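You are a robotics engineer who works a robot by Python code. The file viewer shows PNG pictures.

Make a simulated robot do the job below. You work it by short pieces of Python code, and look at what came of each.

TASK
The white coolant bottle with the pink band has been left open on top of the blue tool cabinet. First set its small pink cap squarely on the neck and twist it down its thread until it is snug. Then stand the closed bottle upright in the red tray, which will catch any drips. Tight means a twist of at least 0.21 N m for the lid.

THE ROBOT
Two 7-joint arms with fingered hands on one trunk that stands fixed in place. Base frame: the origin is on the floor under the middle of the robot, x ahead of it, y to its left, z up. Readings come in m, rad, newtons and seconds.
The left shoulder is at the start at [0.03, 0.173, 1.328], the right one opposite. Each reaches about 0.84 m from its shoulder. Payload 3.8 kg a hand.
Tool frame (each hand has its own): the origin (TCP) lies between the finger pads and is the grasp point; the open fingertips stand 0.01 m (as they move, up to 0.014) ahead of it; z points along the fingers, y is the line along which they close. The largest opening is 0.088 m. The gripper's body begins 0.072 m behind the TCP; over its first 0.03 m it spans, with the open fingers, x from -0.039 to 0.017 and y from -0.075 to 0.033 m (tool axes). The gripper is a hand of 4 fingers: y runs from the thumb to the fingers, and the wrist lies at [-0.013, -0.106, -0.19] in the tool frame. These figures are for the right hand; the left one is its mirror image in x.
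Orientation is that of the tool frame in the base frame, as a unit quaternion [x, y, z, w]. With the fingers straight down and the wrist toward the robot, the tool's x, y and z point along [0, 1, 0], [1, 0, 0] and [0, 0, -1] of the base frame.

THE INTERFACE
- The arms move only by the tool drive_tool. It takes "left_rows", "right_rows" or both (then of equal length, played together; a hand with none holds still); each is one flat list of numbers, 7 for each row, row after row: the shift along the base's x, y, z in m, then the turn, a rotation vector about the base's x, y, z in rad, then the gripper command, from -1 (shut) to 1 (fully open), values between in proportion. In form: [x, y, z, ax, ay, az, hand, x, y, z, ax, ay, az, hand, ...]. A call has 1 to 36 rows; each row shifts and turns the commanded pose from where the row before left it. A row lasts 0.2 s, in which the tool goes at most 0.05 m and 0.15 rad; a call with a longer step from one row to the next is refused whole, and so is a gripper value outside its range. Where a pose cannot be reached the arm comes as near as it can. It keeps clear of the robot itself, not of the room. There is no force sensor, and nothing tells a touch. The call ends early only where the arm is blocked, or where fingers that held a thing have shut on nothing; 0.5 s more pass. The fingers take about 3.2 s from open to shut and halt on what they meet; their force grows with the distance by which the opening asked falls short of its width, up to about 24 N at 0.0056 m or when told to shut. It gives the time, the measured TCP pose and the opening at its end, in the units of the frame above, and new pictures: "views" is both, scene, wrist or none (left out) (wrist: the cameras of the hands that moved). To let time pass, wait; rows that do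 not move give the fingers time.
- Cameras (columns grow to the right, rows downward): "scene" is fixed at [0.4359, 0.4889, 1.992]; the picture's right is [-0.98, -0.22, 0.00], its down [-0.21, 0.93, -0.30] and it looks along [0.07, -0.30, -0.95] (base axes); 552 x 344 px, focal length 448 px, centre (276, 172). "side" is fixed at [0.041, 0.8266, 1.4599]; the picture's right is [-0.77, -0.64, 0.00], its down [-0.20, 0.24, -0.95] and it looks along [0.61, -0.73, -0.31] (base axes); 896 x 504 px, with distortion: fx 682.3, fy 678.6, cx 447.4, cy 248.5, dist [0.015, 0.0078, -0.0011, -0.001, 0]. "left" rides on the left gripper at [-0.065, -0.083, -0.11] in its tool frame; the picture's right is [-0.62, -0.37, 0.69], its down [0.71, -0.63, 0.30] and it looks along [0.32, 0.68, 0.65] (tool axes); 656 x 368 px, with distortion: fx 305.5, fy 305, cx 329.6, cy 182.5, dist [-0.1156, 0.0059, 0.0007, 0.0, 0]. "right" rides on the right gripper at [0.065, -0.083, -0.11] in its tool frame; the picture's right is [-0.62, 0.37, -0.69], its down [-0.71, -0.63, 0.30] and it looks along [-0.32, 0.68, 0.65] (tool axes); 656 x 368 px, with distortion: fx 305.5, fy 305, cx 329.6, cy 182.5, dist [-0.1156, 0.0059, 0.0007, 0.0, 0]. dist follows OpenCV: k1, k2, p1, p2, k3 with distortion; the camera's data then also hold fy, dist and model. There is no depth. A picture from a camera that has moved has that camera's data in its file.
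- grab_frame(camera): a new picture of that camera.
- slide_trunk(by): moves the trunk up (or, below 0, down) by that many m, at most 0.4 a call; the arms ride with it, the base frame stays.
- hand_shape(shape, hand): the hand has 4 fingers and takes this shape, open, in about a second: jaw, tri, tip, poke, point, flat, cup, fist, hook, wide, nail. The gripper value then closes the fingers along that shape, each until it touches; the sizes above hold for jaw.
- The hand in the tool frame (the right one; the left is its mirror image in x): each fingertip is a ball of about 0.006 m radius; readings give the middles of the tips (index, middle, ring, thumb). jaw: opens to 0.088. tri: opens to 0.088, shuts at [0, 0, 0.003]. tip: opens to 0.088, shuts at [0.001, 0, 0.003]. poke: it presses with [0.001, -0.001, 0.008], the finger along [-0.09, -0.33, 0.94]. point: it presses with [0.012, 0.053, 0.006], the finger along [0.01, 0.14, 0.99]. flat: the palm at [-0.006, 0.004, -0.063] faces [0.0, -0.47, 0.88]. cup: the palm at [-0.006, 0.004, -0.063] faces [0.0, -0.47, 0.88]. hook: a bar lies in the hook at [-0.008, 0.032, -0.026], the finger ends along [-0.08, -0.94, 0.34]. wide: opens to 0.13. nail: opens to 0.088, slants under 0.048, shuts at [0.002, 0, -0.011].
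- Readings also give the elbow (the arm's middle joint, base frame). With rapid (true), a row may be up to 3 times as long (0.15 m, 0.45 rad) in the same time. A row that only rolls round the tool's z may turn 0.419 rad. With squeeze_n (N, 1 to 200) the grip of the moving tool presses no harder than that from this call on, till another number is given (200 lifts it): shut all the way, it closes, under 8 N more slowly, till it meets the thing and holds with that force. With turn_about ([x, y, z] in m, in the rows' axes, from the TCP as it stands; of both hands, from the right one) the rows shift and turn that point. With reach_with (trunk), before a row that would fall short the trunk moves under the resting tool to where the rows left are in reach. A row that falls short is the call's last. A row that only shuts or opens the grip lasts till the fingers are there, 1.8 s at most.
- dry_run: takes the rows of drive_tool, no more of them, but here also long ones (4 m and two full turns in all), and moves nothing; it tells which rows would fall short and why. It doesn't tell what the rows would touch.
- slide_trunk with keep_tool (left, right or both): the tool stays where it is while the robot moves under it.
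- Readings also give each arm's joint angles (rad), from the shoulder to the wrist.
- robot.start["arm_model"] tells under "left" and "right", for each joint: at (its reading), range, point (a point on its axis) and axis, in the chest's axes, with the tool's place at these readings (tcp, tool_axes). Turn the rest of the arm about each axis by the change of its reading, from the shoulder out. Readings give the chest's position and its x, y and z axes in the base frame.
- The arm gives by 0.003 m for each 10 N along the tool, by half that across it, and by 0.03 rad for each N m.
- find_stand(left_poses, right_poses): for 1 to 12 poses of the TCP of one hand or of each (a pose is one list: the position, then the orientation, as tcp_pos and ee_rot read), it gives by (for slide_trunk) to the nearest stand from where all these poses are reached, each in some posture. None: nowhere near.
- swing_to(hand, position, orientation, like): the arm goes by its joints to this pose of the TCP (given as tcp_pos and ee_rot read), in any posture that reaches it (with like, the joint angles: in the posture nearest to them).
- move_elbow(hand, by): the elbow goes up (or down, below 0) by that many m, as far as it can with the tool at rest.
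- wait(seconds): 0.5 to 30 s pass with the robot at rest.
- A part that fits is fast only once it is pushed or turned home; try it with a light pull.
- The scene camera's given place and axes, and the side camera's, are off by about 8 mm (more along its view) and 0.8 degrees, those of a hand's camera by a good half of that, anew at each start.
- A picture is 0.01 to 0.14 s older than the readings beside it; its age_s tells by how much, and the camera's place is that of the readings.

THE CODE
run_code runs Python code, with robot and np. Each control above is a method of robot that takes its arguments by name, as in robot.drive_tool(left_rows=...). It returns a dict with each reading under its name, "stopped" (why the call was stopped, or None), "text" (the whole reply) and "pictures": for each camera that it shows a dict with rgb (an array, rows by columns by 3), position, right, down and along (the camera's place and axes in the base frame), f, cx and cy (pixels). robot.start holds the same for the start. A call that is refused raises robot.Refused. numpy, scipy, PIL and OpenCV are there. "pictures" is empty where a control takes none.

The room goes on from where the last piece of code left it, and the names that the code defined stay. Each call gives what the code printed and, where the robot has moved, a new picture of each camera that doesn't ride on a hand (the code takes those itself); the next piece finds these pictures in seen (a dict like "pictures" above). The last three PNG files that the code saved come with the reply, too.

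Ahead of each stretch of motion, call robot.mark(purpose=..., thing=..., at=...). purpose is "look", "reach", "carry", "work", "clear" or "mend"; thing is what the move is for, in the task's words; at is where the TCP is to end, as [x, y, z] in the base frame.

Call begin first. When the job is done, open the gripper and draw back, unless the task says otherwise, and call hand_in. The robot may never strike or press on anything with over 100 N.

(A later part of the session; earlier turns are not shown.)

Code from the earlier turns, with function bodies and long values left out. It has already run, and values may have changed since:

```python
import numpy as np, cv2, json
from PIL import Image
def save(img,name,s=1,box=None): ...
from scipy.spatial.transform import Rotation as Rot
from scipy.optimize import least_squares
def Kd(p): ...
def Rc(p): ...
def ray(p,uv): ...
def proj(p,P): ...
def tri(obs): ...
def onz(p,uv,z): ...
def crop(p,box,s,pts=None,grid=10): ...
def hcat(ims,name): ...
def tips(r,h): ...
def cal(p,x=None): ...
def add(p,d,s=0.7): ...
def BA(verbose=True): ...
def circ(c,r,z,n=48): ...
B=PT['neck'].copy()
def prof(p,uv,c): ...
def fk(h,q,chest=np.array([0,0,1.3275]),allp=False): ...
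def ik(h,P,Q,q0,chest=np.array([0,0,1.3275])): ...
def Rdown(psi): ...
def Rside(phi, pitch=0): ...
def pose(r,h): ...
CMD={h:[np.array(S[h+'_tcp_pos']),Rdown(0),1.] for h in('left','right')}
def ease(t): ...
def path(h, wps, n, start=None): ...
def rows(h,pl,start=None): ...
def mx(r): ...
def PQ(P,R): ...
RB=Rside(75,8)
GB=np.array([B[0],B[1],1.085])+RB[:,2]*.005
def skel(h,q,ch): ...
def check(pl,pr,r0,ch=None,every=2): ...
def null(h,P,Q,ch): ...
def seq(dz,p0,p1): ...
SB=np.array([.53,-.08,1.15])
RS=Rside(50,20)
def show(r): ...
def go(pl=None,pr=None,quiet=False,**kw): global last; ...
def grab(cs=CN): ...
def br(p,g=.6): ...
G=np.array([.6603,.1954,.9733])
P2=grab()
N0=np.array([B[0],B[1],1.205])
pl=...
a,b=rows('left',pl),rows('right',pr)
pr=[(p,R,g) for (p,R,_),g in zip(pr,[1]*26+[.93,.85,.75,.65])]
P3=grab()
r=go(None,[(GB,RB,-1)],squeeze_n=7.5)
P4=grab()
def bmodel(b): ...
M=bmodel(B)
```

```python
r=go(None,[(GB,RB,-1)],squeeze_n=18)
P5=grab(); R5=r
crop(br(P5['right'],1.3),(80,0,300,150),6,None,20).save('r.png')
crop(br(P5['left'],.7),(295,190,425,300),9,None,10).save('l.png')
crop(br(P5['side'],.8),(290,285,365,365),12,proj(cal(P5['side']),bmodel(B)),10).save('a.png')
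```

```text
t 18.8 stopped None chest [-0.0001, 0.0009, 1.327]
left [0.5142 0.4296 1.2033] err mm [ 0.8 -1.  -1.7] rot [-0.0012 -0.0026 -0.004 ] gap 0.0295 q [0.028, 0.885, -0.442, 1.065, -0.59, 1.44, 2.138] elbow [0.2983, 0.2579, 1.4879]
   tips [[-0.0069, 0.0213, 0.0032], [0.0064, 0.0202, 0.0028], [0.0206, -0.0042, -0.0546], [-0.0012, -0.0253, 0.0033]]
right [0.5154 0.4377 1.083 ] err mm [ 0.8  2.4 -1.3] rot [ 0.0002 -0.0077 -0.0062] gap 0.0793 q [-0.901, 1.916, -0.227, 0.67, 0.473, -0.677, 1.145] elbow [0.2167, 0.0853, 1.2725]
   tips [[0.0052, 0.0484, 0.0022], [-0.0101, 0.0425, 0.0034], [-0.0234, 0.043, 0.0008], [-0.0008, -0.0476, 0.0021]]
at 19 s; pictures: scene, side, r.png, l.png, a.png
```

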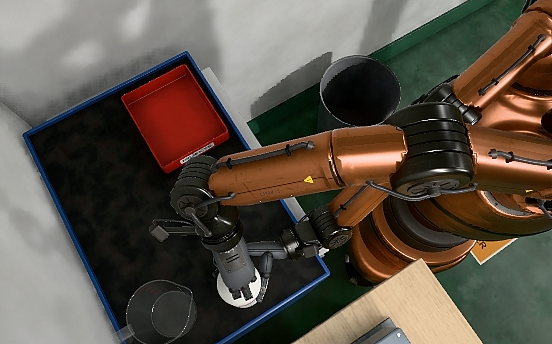

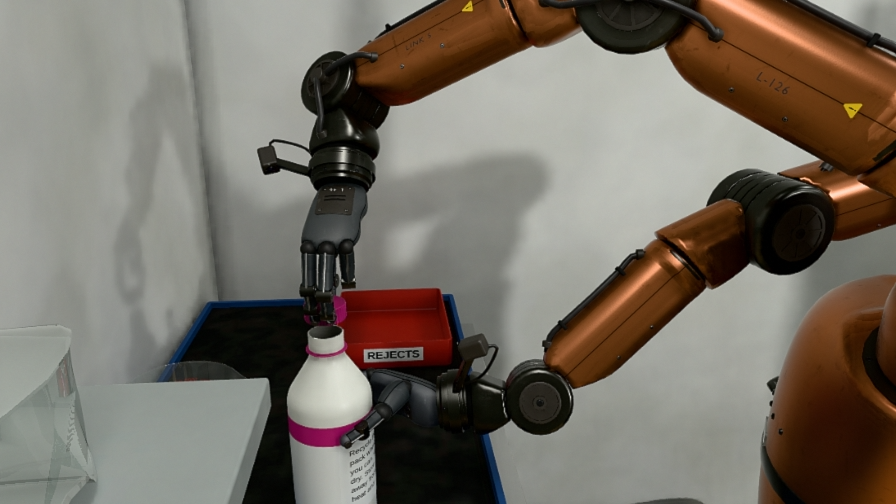

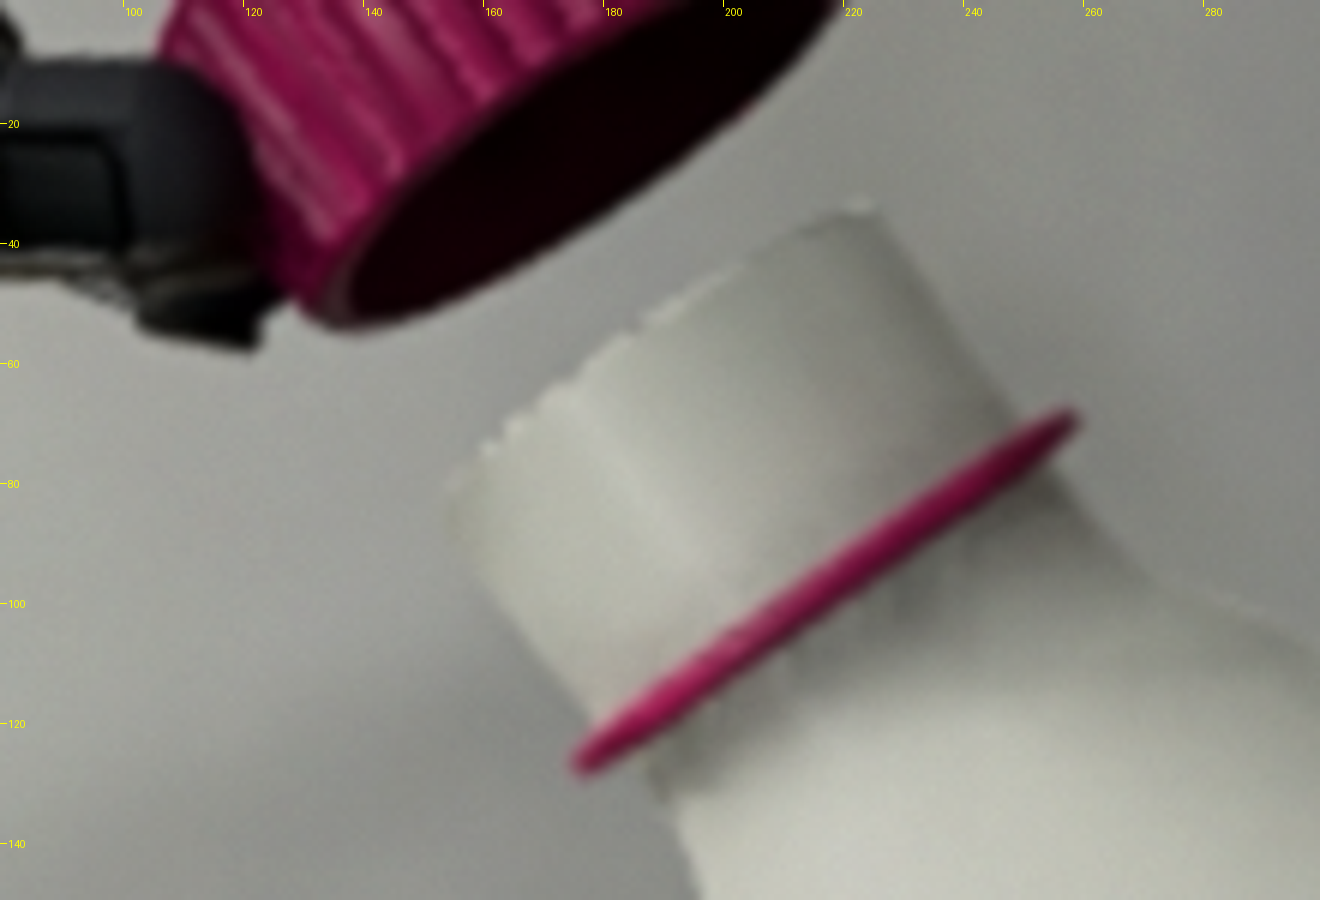

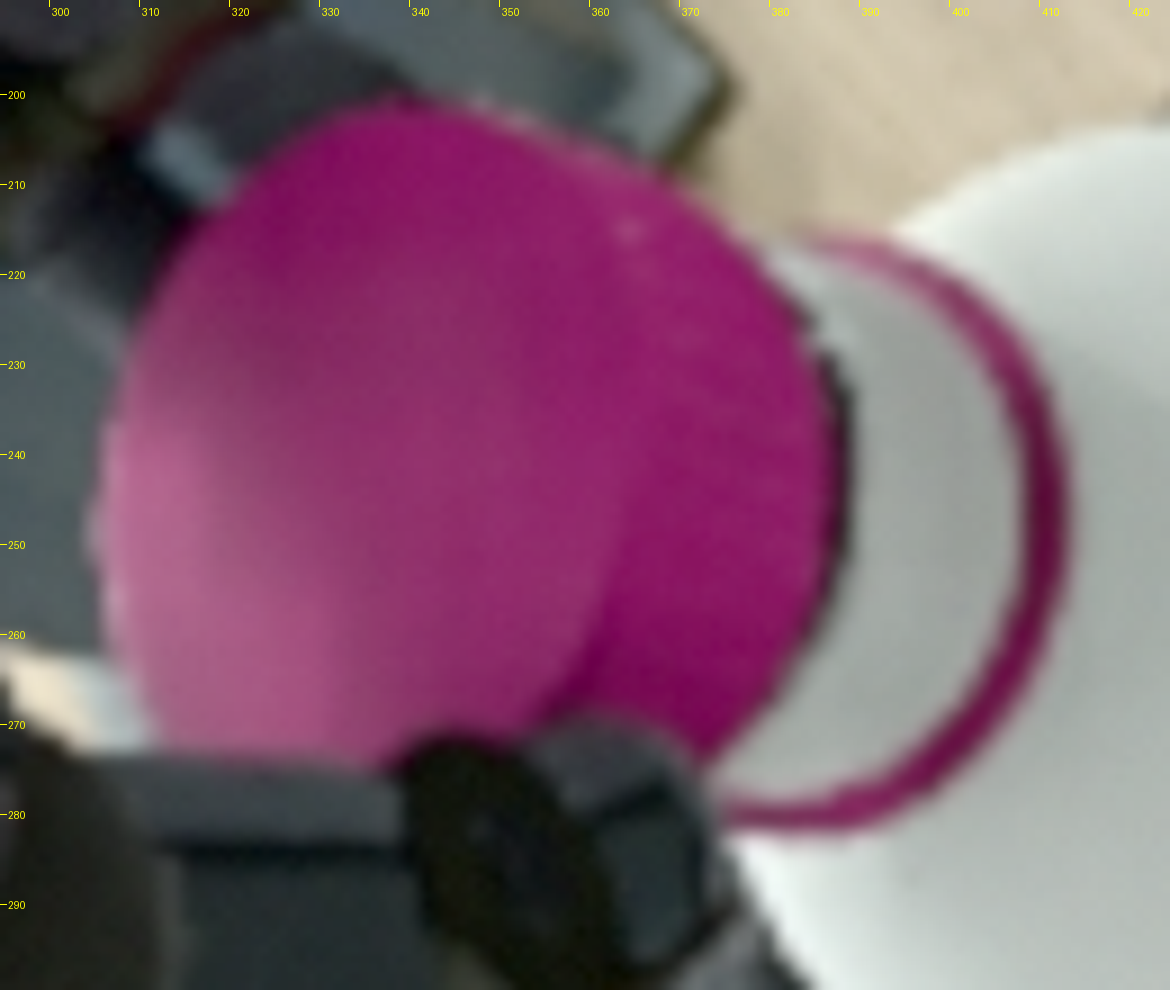

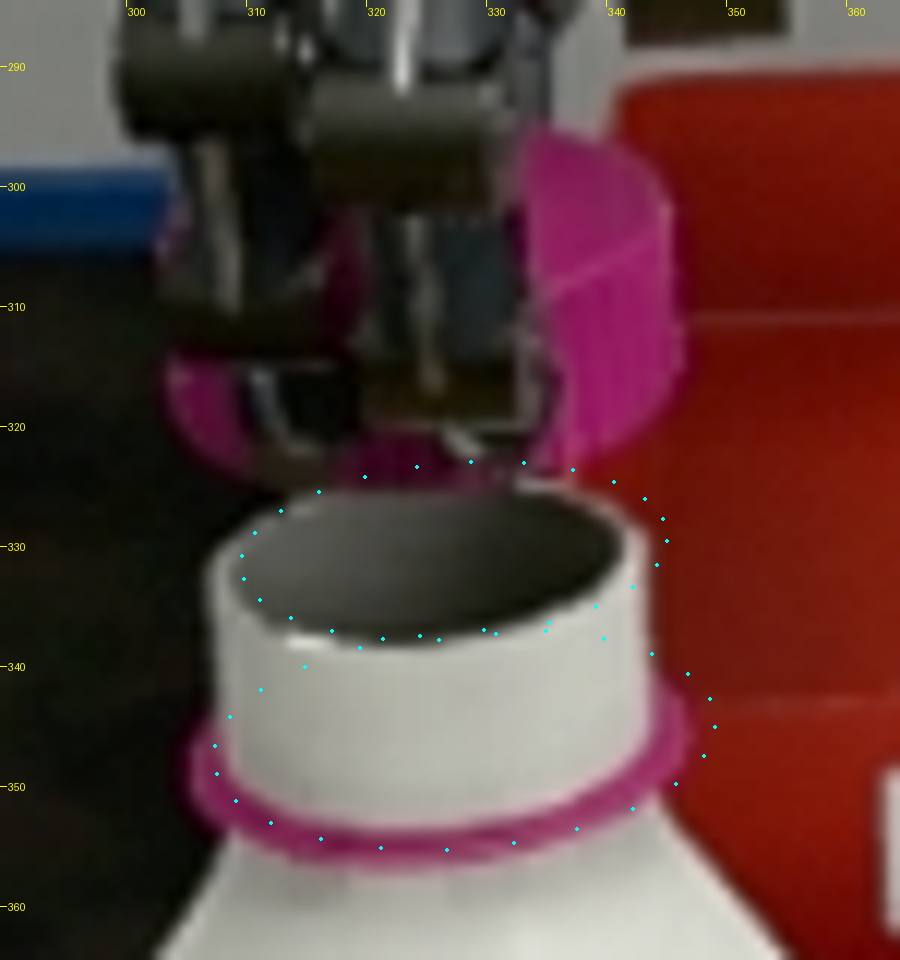

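```python
def px(pts,box,s): return np.array(pts,float)/s+np.array(box)-.5
def ring(c,ax,r,n=90):
    ax=ax/np.linalg.norm(ax); u=np.cross(ax,[0,1,0]);u/=np.linalg.norm(u);v=np.cross(ax,u);a=np.linspace(0,2*np.pi,n,endpoint=False)
    return c+r*(np.outer(np.cos(a),u)+np.outer(np.sin(a),v))
from scipy.spatial import ConvexHull
def und(p,uv):
    K,d=Kd(p); return cv2.undistortPointsIter(np.array(uv,float)[:,None],K,d,None,None,(3,100,1e-9))[:,0]*p['f']
def sdist(p,X,U):
    Y=(X-p['position'])@Rc(p); Y=Y[:,:2]/Y[:,2:]*p['f']
    E=ConvexHull(Y).equations; return (U@E[:,:2].T+E[:,2]).max(1)
def ax(t): v=np.r_[t,1.]; return v/np.linalg.norm(v)
D=[('right','cap',px([(302,315),(325,331),(360,335),(420,322),(500,283),(600,222),(700,150),(780,82),(838,10)],(80,0),6)),
('right','capin',px([(352,285),(400,208),(480,135),(560,72),(640,22)],(80,0),6)),
('right','neck',px([(445,520),(590,715),(882,212),(1015,418),(490,445),(570,382),(660,310),(760,245),(850,203)],(80,0),6)),
('right','ring',px([(571,770),(1081,413),(800,580),(830,605)],(80,0),6)),
('left','cap',px([(410,100),(330,118),(240,185),(150,295),(105,430),(95,540),(115,660),(155,745),(500,117),(600,155),(700,200),(770,270),(818,360),(830,470),(818,580),(775,690),(720,760)],(295,190),9)),
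('left','captop',px([(622,520),(600,610),(555,690)],(295,190),9)),
('left','ring',px([(870,238),(960,280),(1035,370),(1073,500),(1055,630),(990,750),(900,820),(800,838)],(295,190),9)),
('side','cap',px([(675,215),(686,340),(160,255),(165,385),(560,127),(630,155),(210,468),(640,435),(590,462)],(290,285),12)),
('side','captop',px([(560,287),(620,262)],(290,285),12)),
('side','neck',px([(207,580),(217,720),(648,540),(652,690),(420,485)],(290,285),12)),
('side','necktop',px([(420,652),(300,645),(560,622)],(290,285),12)),
('side','ring',px([(186,770),(694,730),(400,870),(550,850)],(290,285),12))]
def fit(P,D,c0,n0):
    U=[und(P[c],u) for c,_,u in D]; cs=['side','left','right']
    def parts(x):
        c,a,n,b=x[:3],ax(x[3:5]),x[5:8],ax(x[8:10]); rc,hc,rn,rr,hr,ri=x[10:16]
        return dict(cap=np.vstack([ring(c,a,rc),ring(c+a*(hc-.001),a,rc),ring(c+a*hc,a,rc-.001)]),captop=ring(c+a*(hc-.0003),a,rc-.0003),capin=ring(c,a,ri),
          neck=np.vstack([ring(n,b,rn),ring(n-b*.02,b,rn)]),necktop=ring(n,b,rn),ring=np.vstack([ring(n-b*(hr-.0008),b,rr),ring(n-b*(hr+.0008),b,rr)]))
    def cams(x): 
        o={}
        for i,c in enumerate(cs):
            q=cal(P[c]); q['position']=q['position']+x[16+3*i:19+3*i]; o[c]=q
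        return o
    x0=np.r_[c0,0,0,n0,0,0,.0205,.0155,.0171,.0203,.017,.0185,np.zeros(9)]
    sg=np.r_[[.01]*3,.1,.1,.005,.005,.0007,.015,.015,[.0004]*5,.001,[.0003]*3,[.001]*3,[.002]*3]
    def f(x):
        pa=parts(x); ca=cams(x)
        return np.concatenate([sdist(ca[c],pa[k],u)/(.35 if c=='side' else .6) for (c,k,_),u in zip(D,U)]+[(x-x0)/sg])
    s=least_squares(f,x0,x_scale=sg,loss='soft_l1',diff_step=None)
    sd=np.sqrt(np.diag(np.linalg.inv(s.jac.T@s.jac))); x=s.x
    print('cap bottom',x[:3],'tilt',x[3:5],sd[3:5],'\nneck',x[5:8],'tilt',x[8:10],sd[8:10],'\ndims',x[10:16],'\ncam',x[16:],'cost',s.cost,len(s.fun))
    return x,parts(x),cams(x)
x5,pa,ca=fit(P5,D,np.array([.515,.43,1.192]),B)
Pl,Rl=pose(R5,'left'); print('cap bottom in tool',Rl.T@(x5[:3]-Pl))
M=np.vstack([v[::4] for v in pa.values()])
hcat([crop(br(P5['right'],1.3),(80,0,300,150),4,proj(ca['right'],M),20),crop(br(P5['left'],.7),(295,190,425,300),6,proj(ca['left'],M),10)],'a.png')
```

```text
cap bottom [0.5162 0.4301 1.1924] tilt [-0.0123  0.01  ] [0.0056 0.0048] 
neck [0.5131 0.4336 1.179 ] tilt [0.0132 0.0049] [0.0088 0.0085] 
dims [0.0204 0.0159 0.0171 0.0203 0.017  0.0178] 
cam [-0.     -0.     -0.0001  0.0013  0.0002  0.0006 -0.003   0.0008  0.0015] cost 24.42305477760841 103
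cap bottom in tool [-0.0018 -0.0008  0.0109]
at 19 s; pictures: a.png
```

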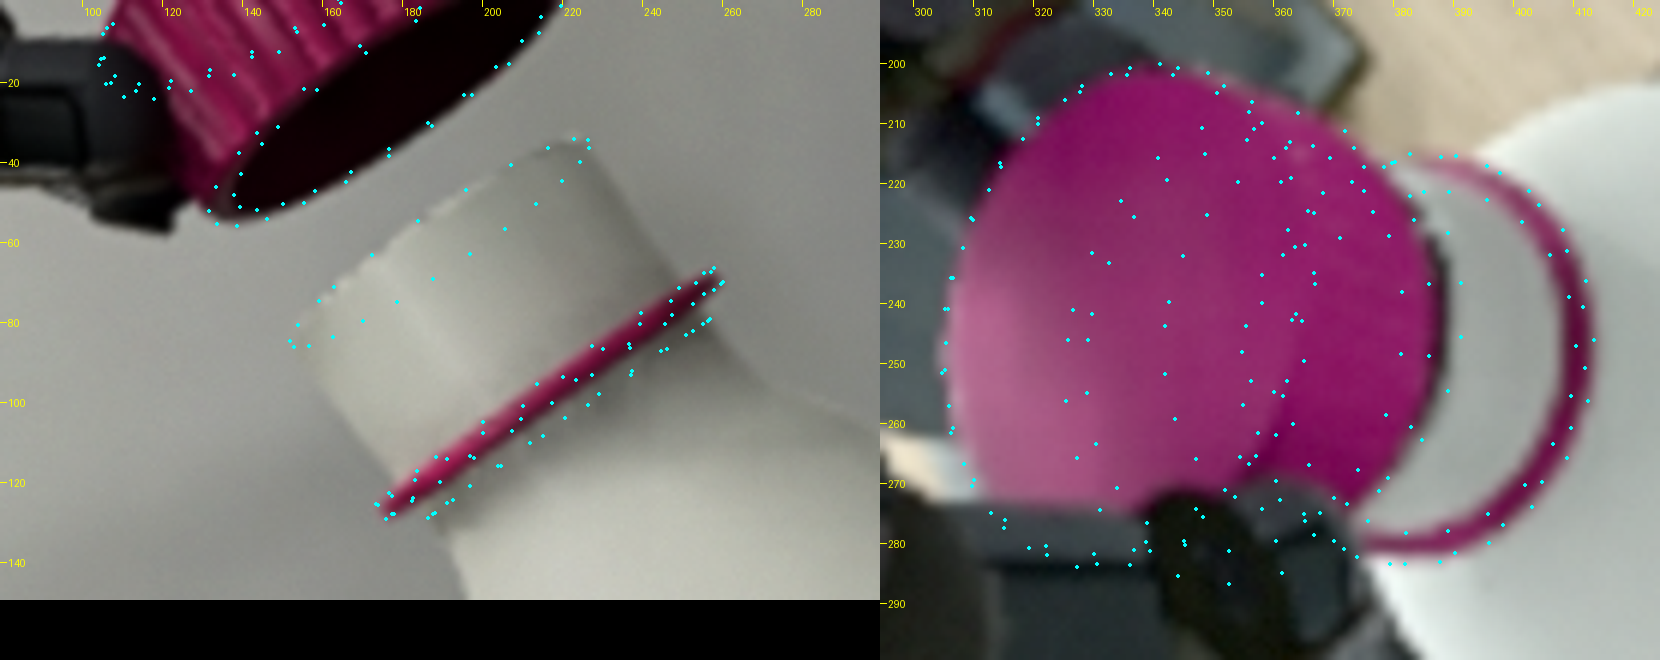

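```python
off=np.array([-.0018,-.0008,.0109])
Cc=CMD['left'][0]+CMD['left'][1]@off+np.array([-.0031,.0035,-.0104])
TL=Rot.from_rotvec([0,.014,0]).as_matrix()
def capto(C,psi,g=-1,T=None):
    R=(TL if T is None else T)@Rdown(psi); return (C-R@off,R,g)
robot.mark(purpose='carry',thing='small pink cap',at=[.511,.433,1.18])
r=go(path('left',[(1,)+capto(Cc,130)],4))
P6=grab(); R6=r
crop(br(P6['right'],1.3),(80,0,300,150),6,None,20).save('r.png')
crop(br(P6['left'],.7),(295,190,425,300),9,None,10).save('l.png')
crop(br(P6['side'],.8),(290,285,365,365),12,None,10).save('a.png')
```

```text
t 19.9 stopped None chest [-0.0001, 0.0009, 1.327]
left [0.5107 0.4332 1.1935] err mm [ 0.3 -0.9 -1.1] rot [-0.0043  0.0036 -0.0021] gap 0.0295 q [0.04, 0.901, -0.443, 1.065, -0.588, 1.435, 2.131] elbow [0.302, 0.2582, 1.483]
   tips [[-0.0069, 0.0213, 0.0032], [0.0064, 0.0202, 0.0028], [0.0206, -0.0042, -0.0546], [-0.0012, -0.0253, 0.0033]]
right [0.5159 0.4376 1.083 ] err mm [ 1.3  2.3 -1.3] rot [-0.0022 -0.0039  0.0007] gap 0.0789 q [-0.897, 1.915, -0.229, 0.672, 0.459, -0.672, 1.161] elbow [0.2165, 0.0818, 1.268]
   tips [[0.0052, 0.0484, 0.0022], [-0.0101, 0.0425, 0.0034], [-0.0234, 0.043, 0.0008], [-0.0008, -0.0476, 0.0021]]
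at 20 s; pictures: scene, side, r.png, l.png, a.png
```

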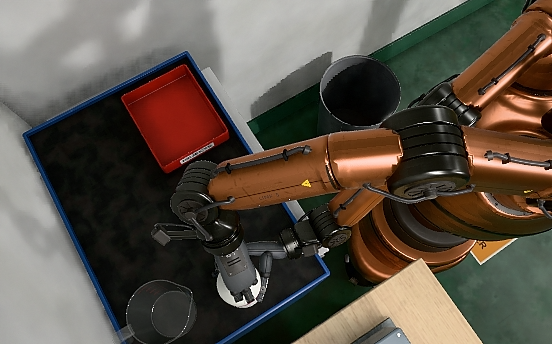

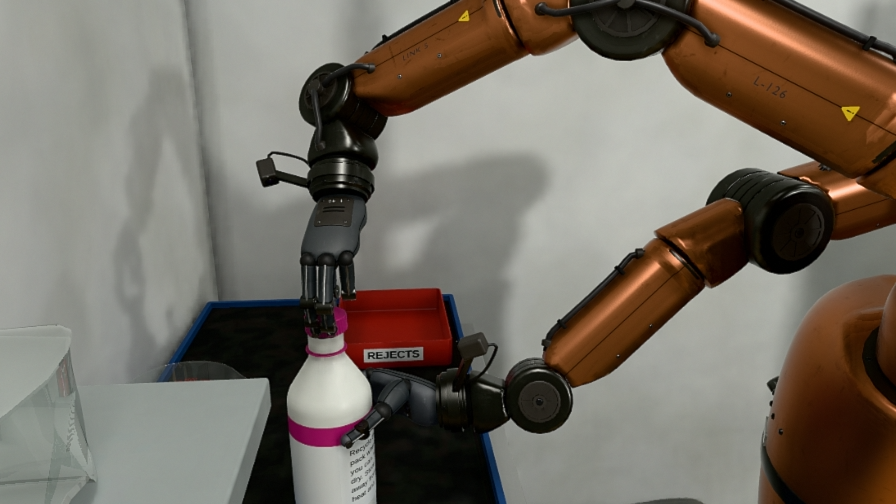

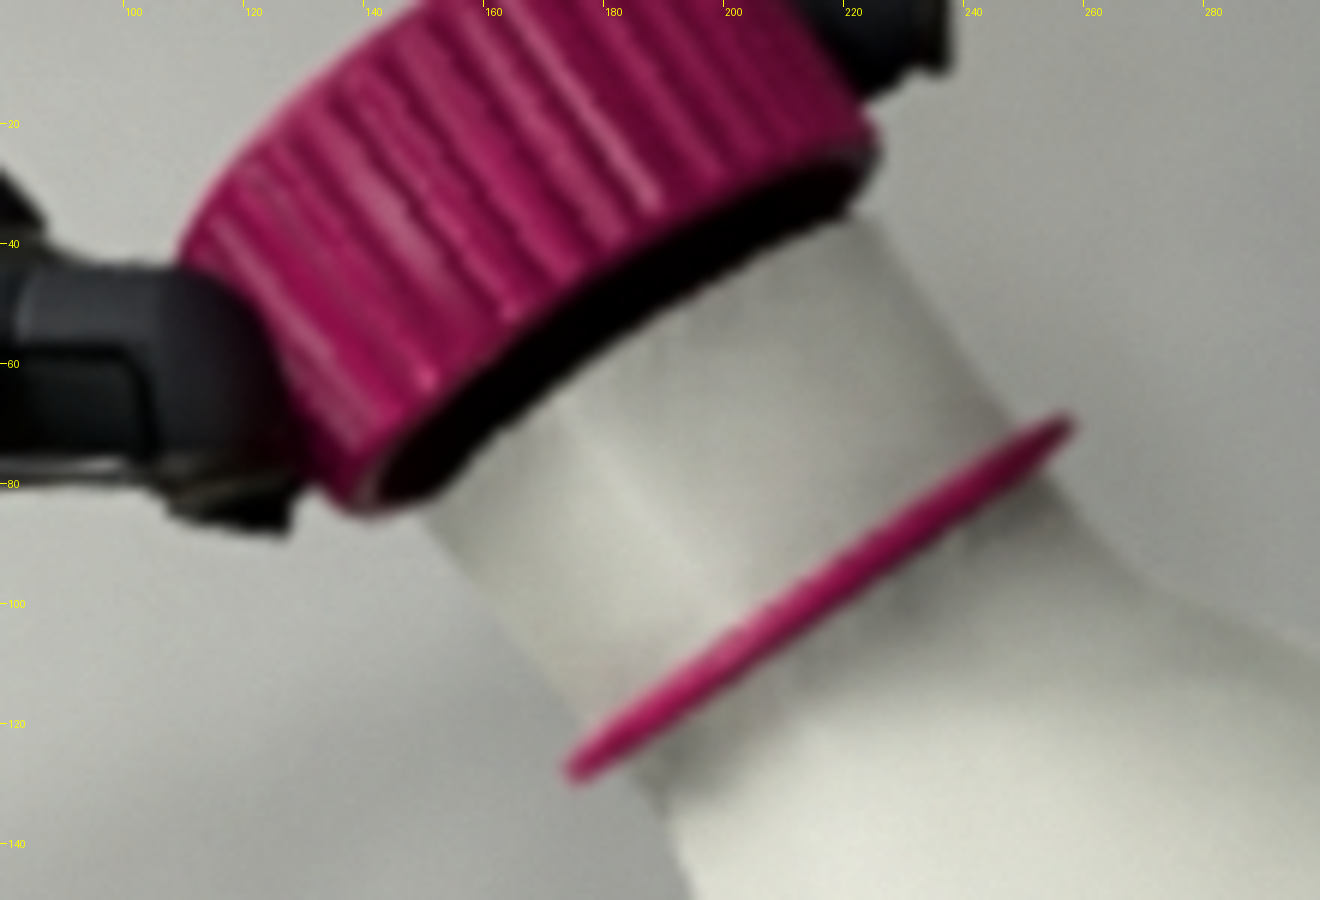

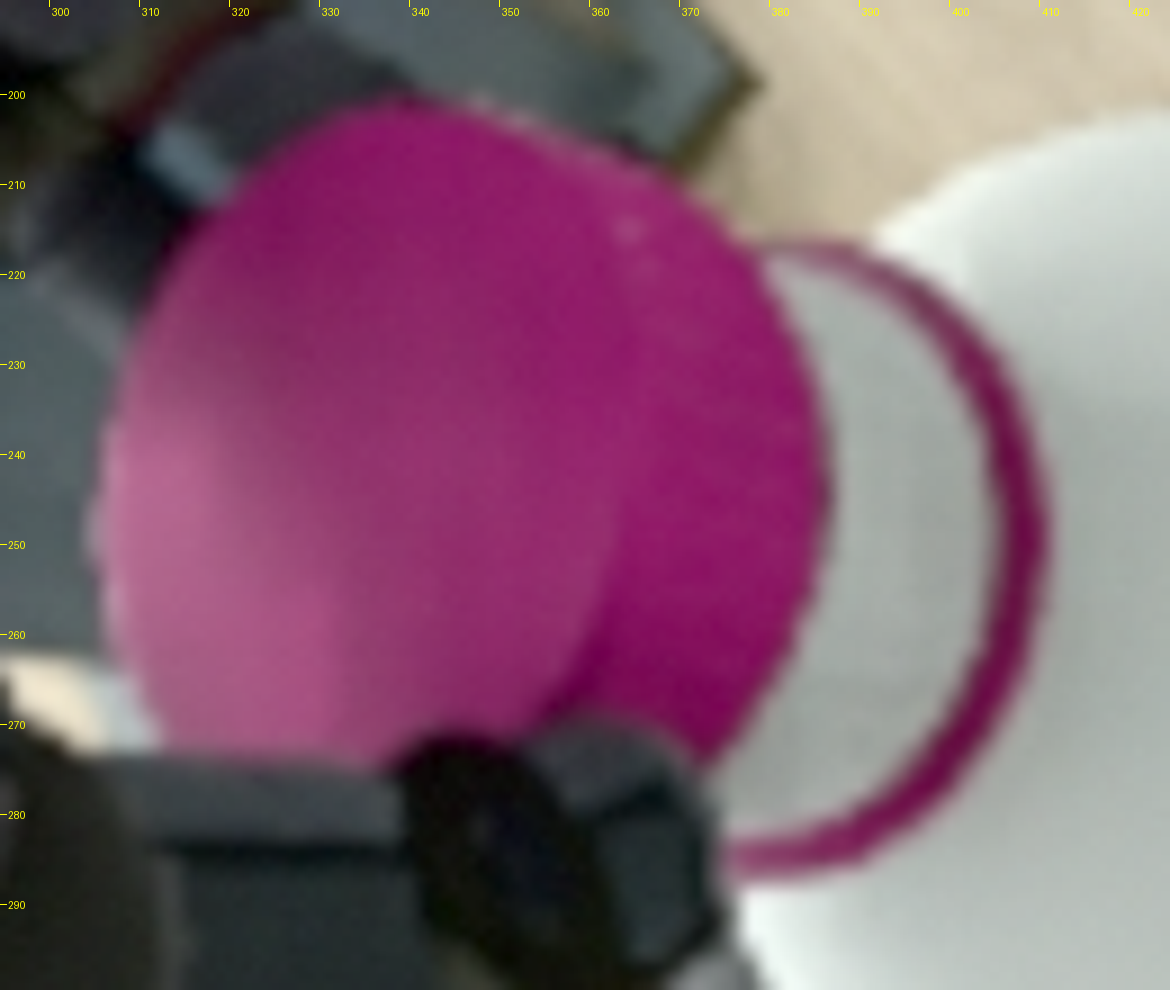

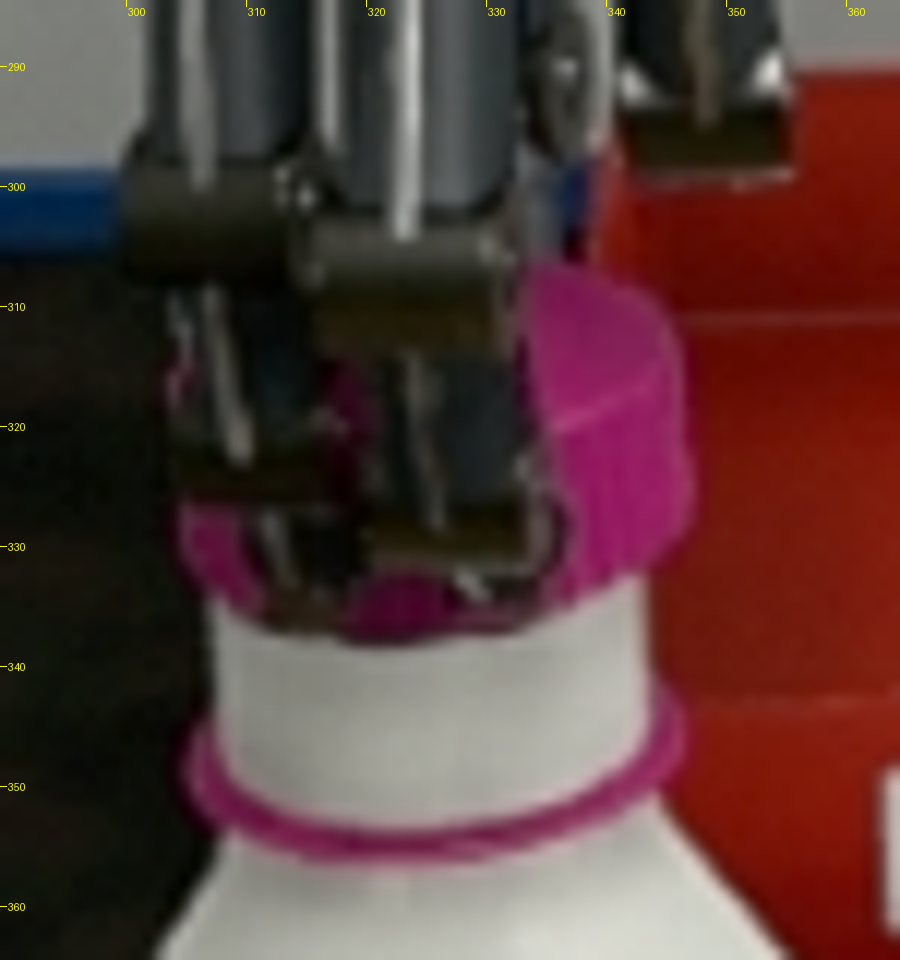

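```python
D6=[('right','cap',px([(325,500),(345,516),(375,519),(410,511),(860,190),(882,155),(878,125),(862,102),(800,10),(180,240),(235,155),(320,72),(405,8)],(80,0),6)),
('right','capin',px([(375,485),(400,445),(470,378),(560,308),(660,238),(760,180),(830,155),(856,165)],(80,0),6)),
('right','neck',px([(425,515),(580,715),(872,218),(1010,420),(500,432),(600,355),(700,290),(800,232)],(80,0),6)),
('right','ring',px([(563,776),(1077,419)],(80,0),6)),
D[4],D[5],
('left','ring',px([(820,240),(910,268),(990,342),(1038,445),(1051,540),(1030,665),(975,775),(880,858),(780,881)],(295,190),9)),
('side','cap',px([(683,355),(696,480),(166,385),(177,520),(560,263),(640,290),(220,602),(650,570)],(290,285),12)),
('side','captop',px([(565,422),(630,397)],(290,285),12)),
('side','neck',px([(208,610),(215,720),(646,590),(651,690)],(290,285),12)),
('side','ring',px([(183,770),(691,730),(400,869),(550,849)],(290,285),12))]
x6,pa,ca=fit(P6,D6,np.array([.513,.433,1.182]),x5[5:8])
print('neck-cap',x6[5:8]-x6[:3]); Pl,Rl=pose(R6,'left'); print('cap bottom in tool',Rl.T@(x6[:3]-Pl))
```

```text
cap bottom [0.5134 0.4322 1.1817] tilt [-0.0026  0.0102] [0.0052 0.0048] 
neck [0.5144 0.4327 1.1787] tilt [0.0027 0.0033] [0.0108 0.0089] 
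dims [0.0204 0.0161 0.0171 0.0203 0.0171 0.0181] 
cam [-0.     -0.0001 -0.      0.0014  0.0013  0.0008 -0.0019  0.0004  0.0021] cost 18.13626977762321 103
neck-cap [ 0.0009  0.0005 -0.003 ]
cap bottom in tool [-0.0016 -0.0026  0.0117]
at 20 s; pictures: none, as the robot has not moved
```

```python
Cc=Cc+np.array([.0008,.0006,0])
pl=[capto(Cc+[0,0,-d],130) for d in(.0007,.002,.004,.0065,.009,.011,.0125)]
Cc=Cc+[0,0,-.0125]
r=go(pl)
P7=grab(); R7=r
def trio(P,name='a.png'):
    hcat([crop(br(P['right'],1.1),(90,0,300,170),4,None,20),crop(br(P['left'],.7),(285,180,425,320),4,None,20),crop(br(P['side'],.8),(290,285,365,375),6,None,10)],name)
trio(P7)
```

```text
t 21.7 stopped None chest [-0.0001, 0.001, 1.3269]
left [0.5106 0.4341 1.1812] err mm [-0.6 -0.6 -0.9] rot [-0.0043  0.0036 -0.0021] gap 0.0296 q [0.049, 0.922, -0.443, 1.065, -0.585, 1.415, 2.14] elbow [0.306, 0.2597, 1.4761]
   tips [[-0.0069, 0.0213, 0.0032], [0.0064, 0.0202, 0.0028], [0.0206, -0.0042, -0.0546], [-0.0012, -0.0253, 0.0033]]
right [0.5148 0.4375 1.0829] err mm [ 0.2  2.2 -1.4] rot [-0.001  -0.003   0.0018] gap 0.0772 q [-0.897, 1.915, -0.229, 0.672, 0.459, -0.67, 1.161] elbow [0.2165, 0.0818, 1.268]
   tips [[0.0047, 0.0483, 0.0033], [-0.0088, 0.0426, 0.0036], [-0.0234, 0.043, 0.0008], [0.0003, -0.0489, 0.0015]]
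at 22 s; pictures: scene, side, a.png
```

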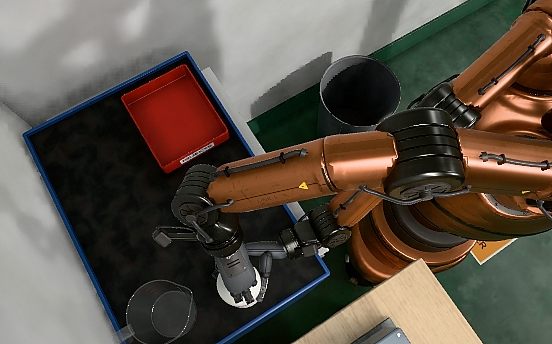

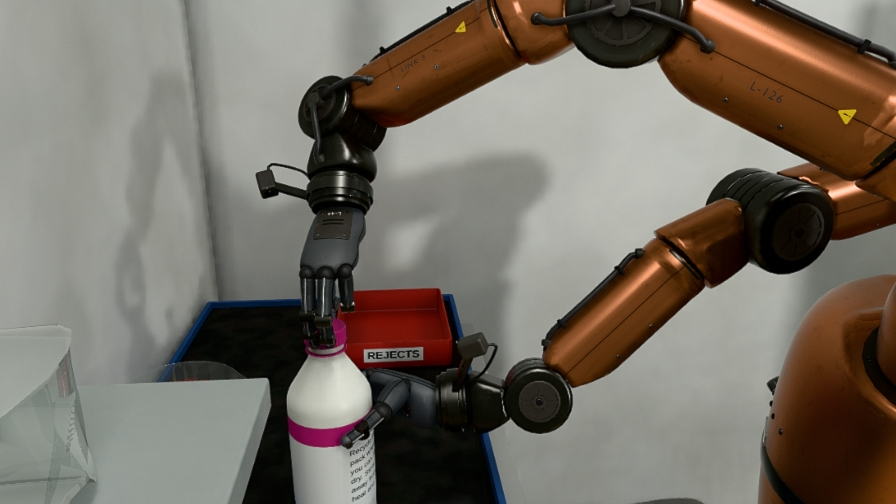

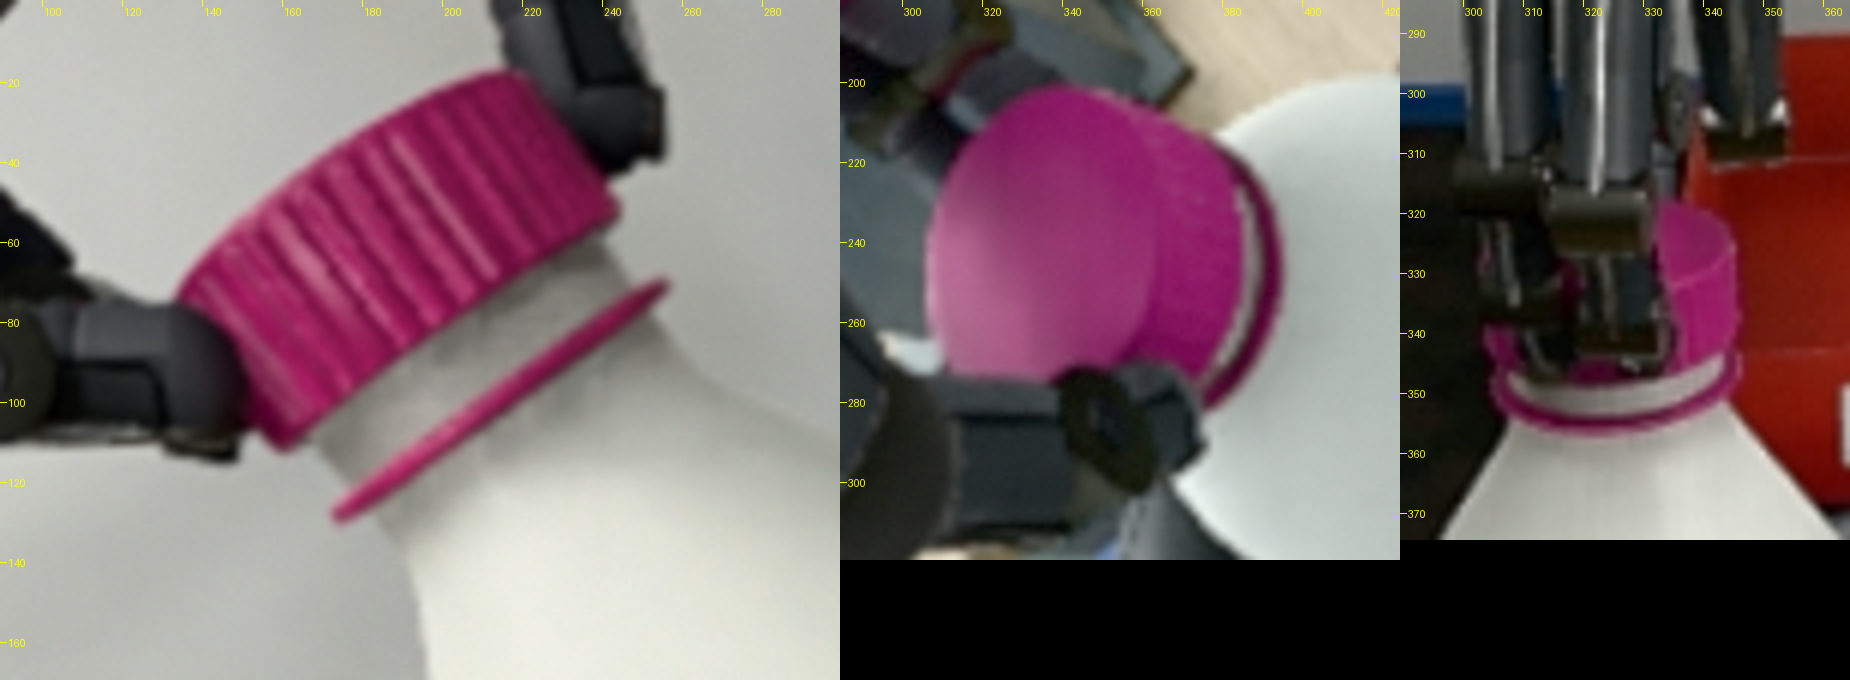

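```python
from scipy.ndimage import map_coordinates
def gap(P):
    im=P['right']['rgb'].astype(float); g=im[...,1]
    d=np.array([.574,.819]); n=np.array([.819,-.574]); out=[]
    for s in(-18,0,18):
        t=np.arange(-80,20,.1); v=0
        for e in(-3,-1.5,0,1.5,3):
            xy=np.array([216,99.])+n*(s+e)+t[:,None]*d; v=v+map_coordinates((im[...,0]-g)/(im[...,0]+g+10),[xy[:,1],xy[:,0]],order=1,mode='nearest')/5
        k=np.nonzero(np.diff((v>.25).astype(int)))[0]; out.append(t[k].round(1).tolist())
    return out
def capedge(P):
    im=P['left']['rgb'].astype(float); v=(im[240:250,290:420,0]-im[240:250,290:420,1]).mean(0); t=np.arange(0,129,.05); v=np.interp(t,np.arange(130),v)
    return (290+t[np.nonzero(np.diff((v>35).astype(int)))[0]]).round(1)
print(gap(P6),capedge(P6)); print(gap(P7),capedge(P7))
Cc=Cc+[0,0,-.003]
r=go(path('left',[(1,)+capto(Cc,130)],2))
P8=grab(); R8=r; print(gap(P8),capedge(P8)); trio(P8)
```

```text
[[-56.3, -2.3, 2.7], [-57.0, -3.0, 2.9], [-55.1, -3.2, 2.9]] [305.8 386.5 405.1 410.7]
[[-74.6, -23.5, -2.9, 2.4], [-75.3, -23.3, -3.6, 2.4], [-74.3, -23.0, -3.7, 2.3]] [306.2 386.2 390.8 395.2]
t 22.2 stopped None chest [-0.0005, 0.0006, 1.327]
left [0.5122 0.4344 1.1799] err mm [ 1.  -0.3  0.8] rot [-0.0036  0.0017 -0.0021] gap 0.0296 q [0.049, 0.923, -0.443, 1.066, -0.585, 1.412, 2.143] elbow [0.3031, 0.2607, 1.4752]
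   tips [[-0.0069, 0.0213, 0.0032], [0.0064, 0.0202, 0.0028], [0.0206, -0.0042, -0.0546], [0.0003, -0.0252, 0.0027]]
right [0.5146 0.4372 1.0829] err mm [-0.   1.9 -1.4] rot [-0.0005  0.001   0.0015] gap 0.0771 q [-0.895, 1.915, -0.227, 0.67, 0.459, -0.668, 1.161] elbow [0.2179, 0.0865, 1.2711]
   tips [[0.0047, 0.0483, 0.0033], [-0.0088, 0.0426, 0.0036], [-0.0234, 0.043, 0.0008], [-0.001, -0.0485, 0.0011]]
[[-74.1, -22.6, -2.1, 3.2], [-74.8, -22.6, -2.9, 3.2], [-73.9, -22.2, -3.1, 3.0]] [304.8 385.4 389.  393.8]
at 22 s; pictures: scene, side, a.png
```

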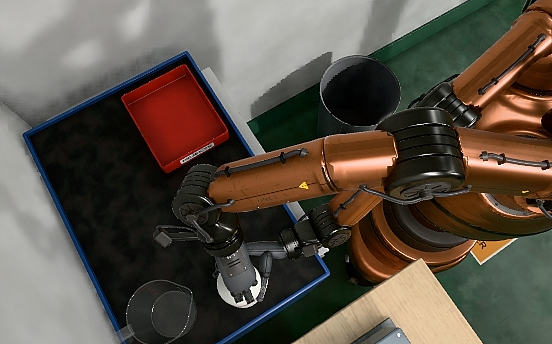

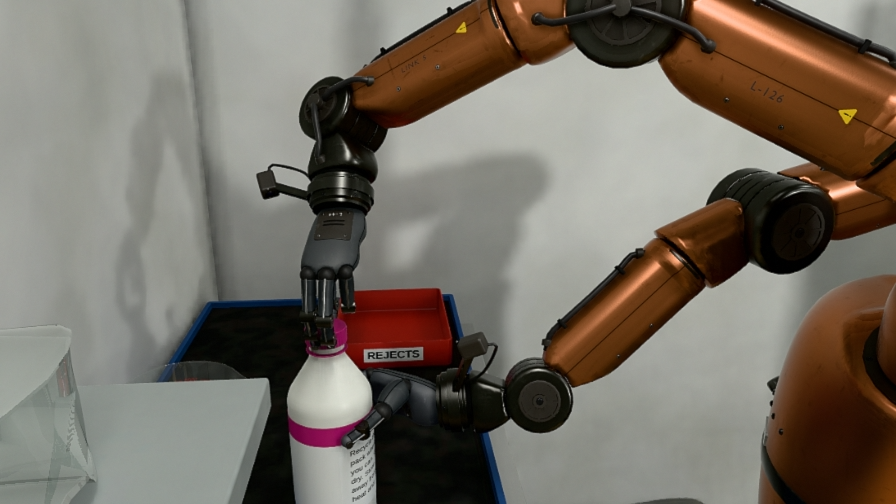

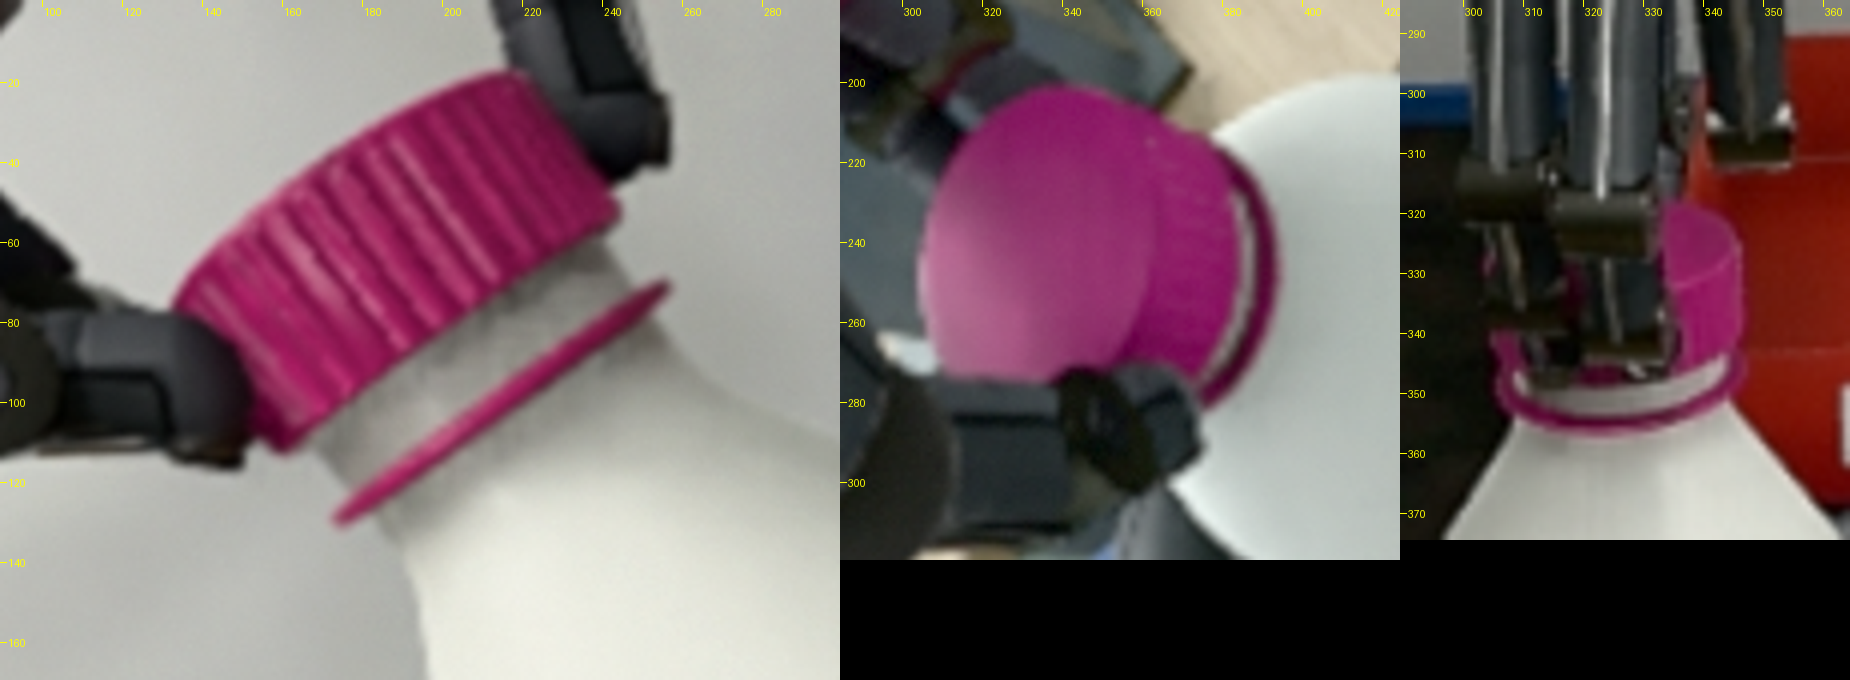

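```python
off=np.array([-.0015,-.0017,.0109])
Cc=CMD['left'][0]+CMD['left'][1]@off; print(Cc)
AXB=ax([.003,.009])
def twist(C,R0,off,deg,dz,g=-1,step=.145):
    n=int(np.ceil(abs(np.radians(deg))/step+1.2)); w=np.ones(n); w[0]=w[-1]=.45; 
    s=np.cumsum(w)/w.sum(); o=[]
    for t in s:
        R=Rot.from_rotvec(AXB*np.radians(deg)*t).as_matrix()@R0; o.append((C+AXB*dz*t-R@off,R,g))
    return o
pl=twist(Cc,CMD['left'][1],off,-205,-.0013)
a=rows('left',pl); print(len(pl),mx(a)); d=robot.dry_run(left_rows=a)['text']; print(d)
assert d.startswith('every row')
robot.mark(purpose='work',thing='small pink cap',at=[float(x) for x in pl[-1][0]])
r=go(pl)
P9=grab(); R9=r; print(gap(P9),capedge(P9)); trio(P9)
hcat([Image.fromarray(P8['right']['rgb']),Image.fromarray(P9['right']['rgb'])],'r.png')
```

```text
[0.5133 0.4343 1.1682]
26 (np.float64(0.0), np.float64(0.144))
every row is in reach
left fingertips at the last pose, as now bent (base frame): [[0.514, 0.41, 1.174], [0.527, 0.415, 1.175], [0.534, 0.443, 1.232], [0.509, 0.456, 1.174]]
t 27.7 stopped None chest [-0.0004, 0.0009, 1.3272]
left [0.5143 0.432  1.1785] err mm [-0.9 -1.3  0.7] rot [-0.0015 -0.0039  0.0069] gap 0.03 q [1.004, 1.131, 1.215, 0.826, -0.686, 1.536, -1.573] elbow [0.2174, 0.4339, 1.3685]
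   tips [[-0.0087, 0.0203, 0.003], [0.008, 0.0191, 0.0028], [0.0206, -0.0042, -0.0546], [-0.0016, -0.0247, 0.0021]]
right [0.5143 0.4374 1.0829] err mm [-0.3  2.1 -1.4] rot [-0.0002 -0.004   0.0027] gap 0.0762 q [-0.897, 1.916, -0.229, 0.67, 0.461, -0.672, 1.157] elbow [0.2199, 0.088, 1.2717]
   tips [[0.0049, 0.0474, 0.0026], [-0.0094, 0.0424, 0.0042], [-0.0234, 0.043, 0.0008], [-0.0014, -0.0475, 0.0004]]
[[-66.3, -15.2, -2.5, 3.3], [-67.4, -15.2, -3.1, 3.3], [-66.6, -14.9, -3.3, 3.3]] [304.8 393.3]
at 28 s; pictures: scene, side, a.png, r.png
```

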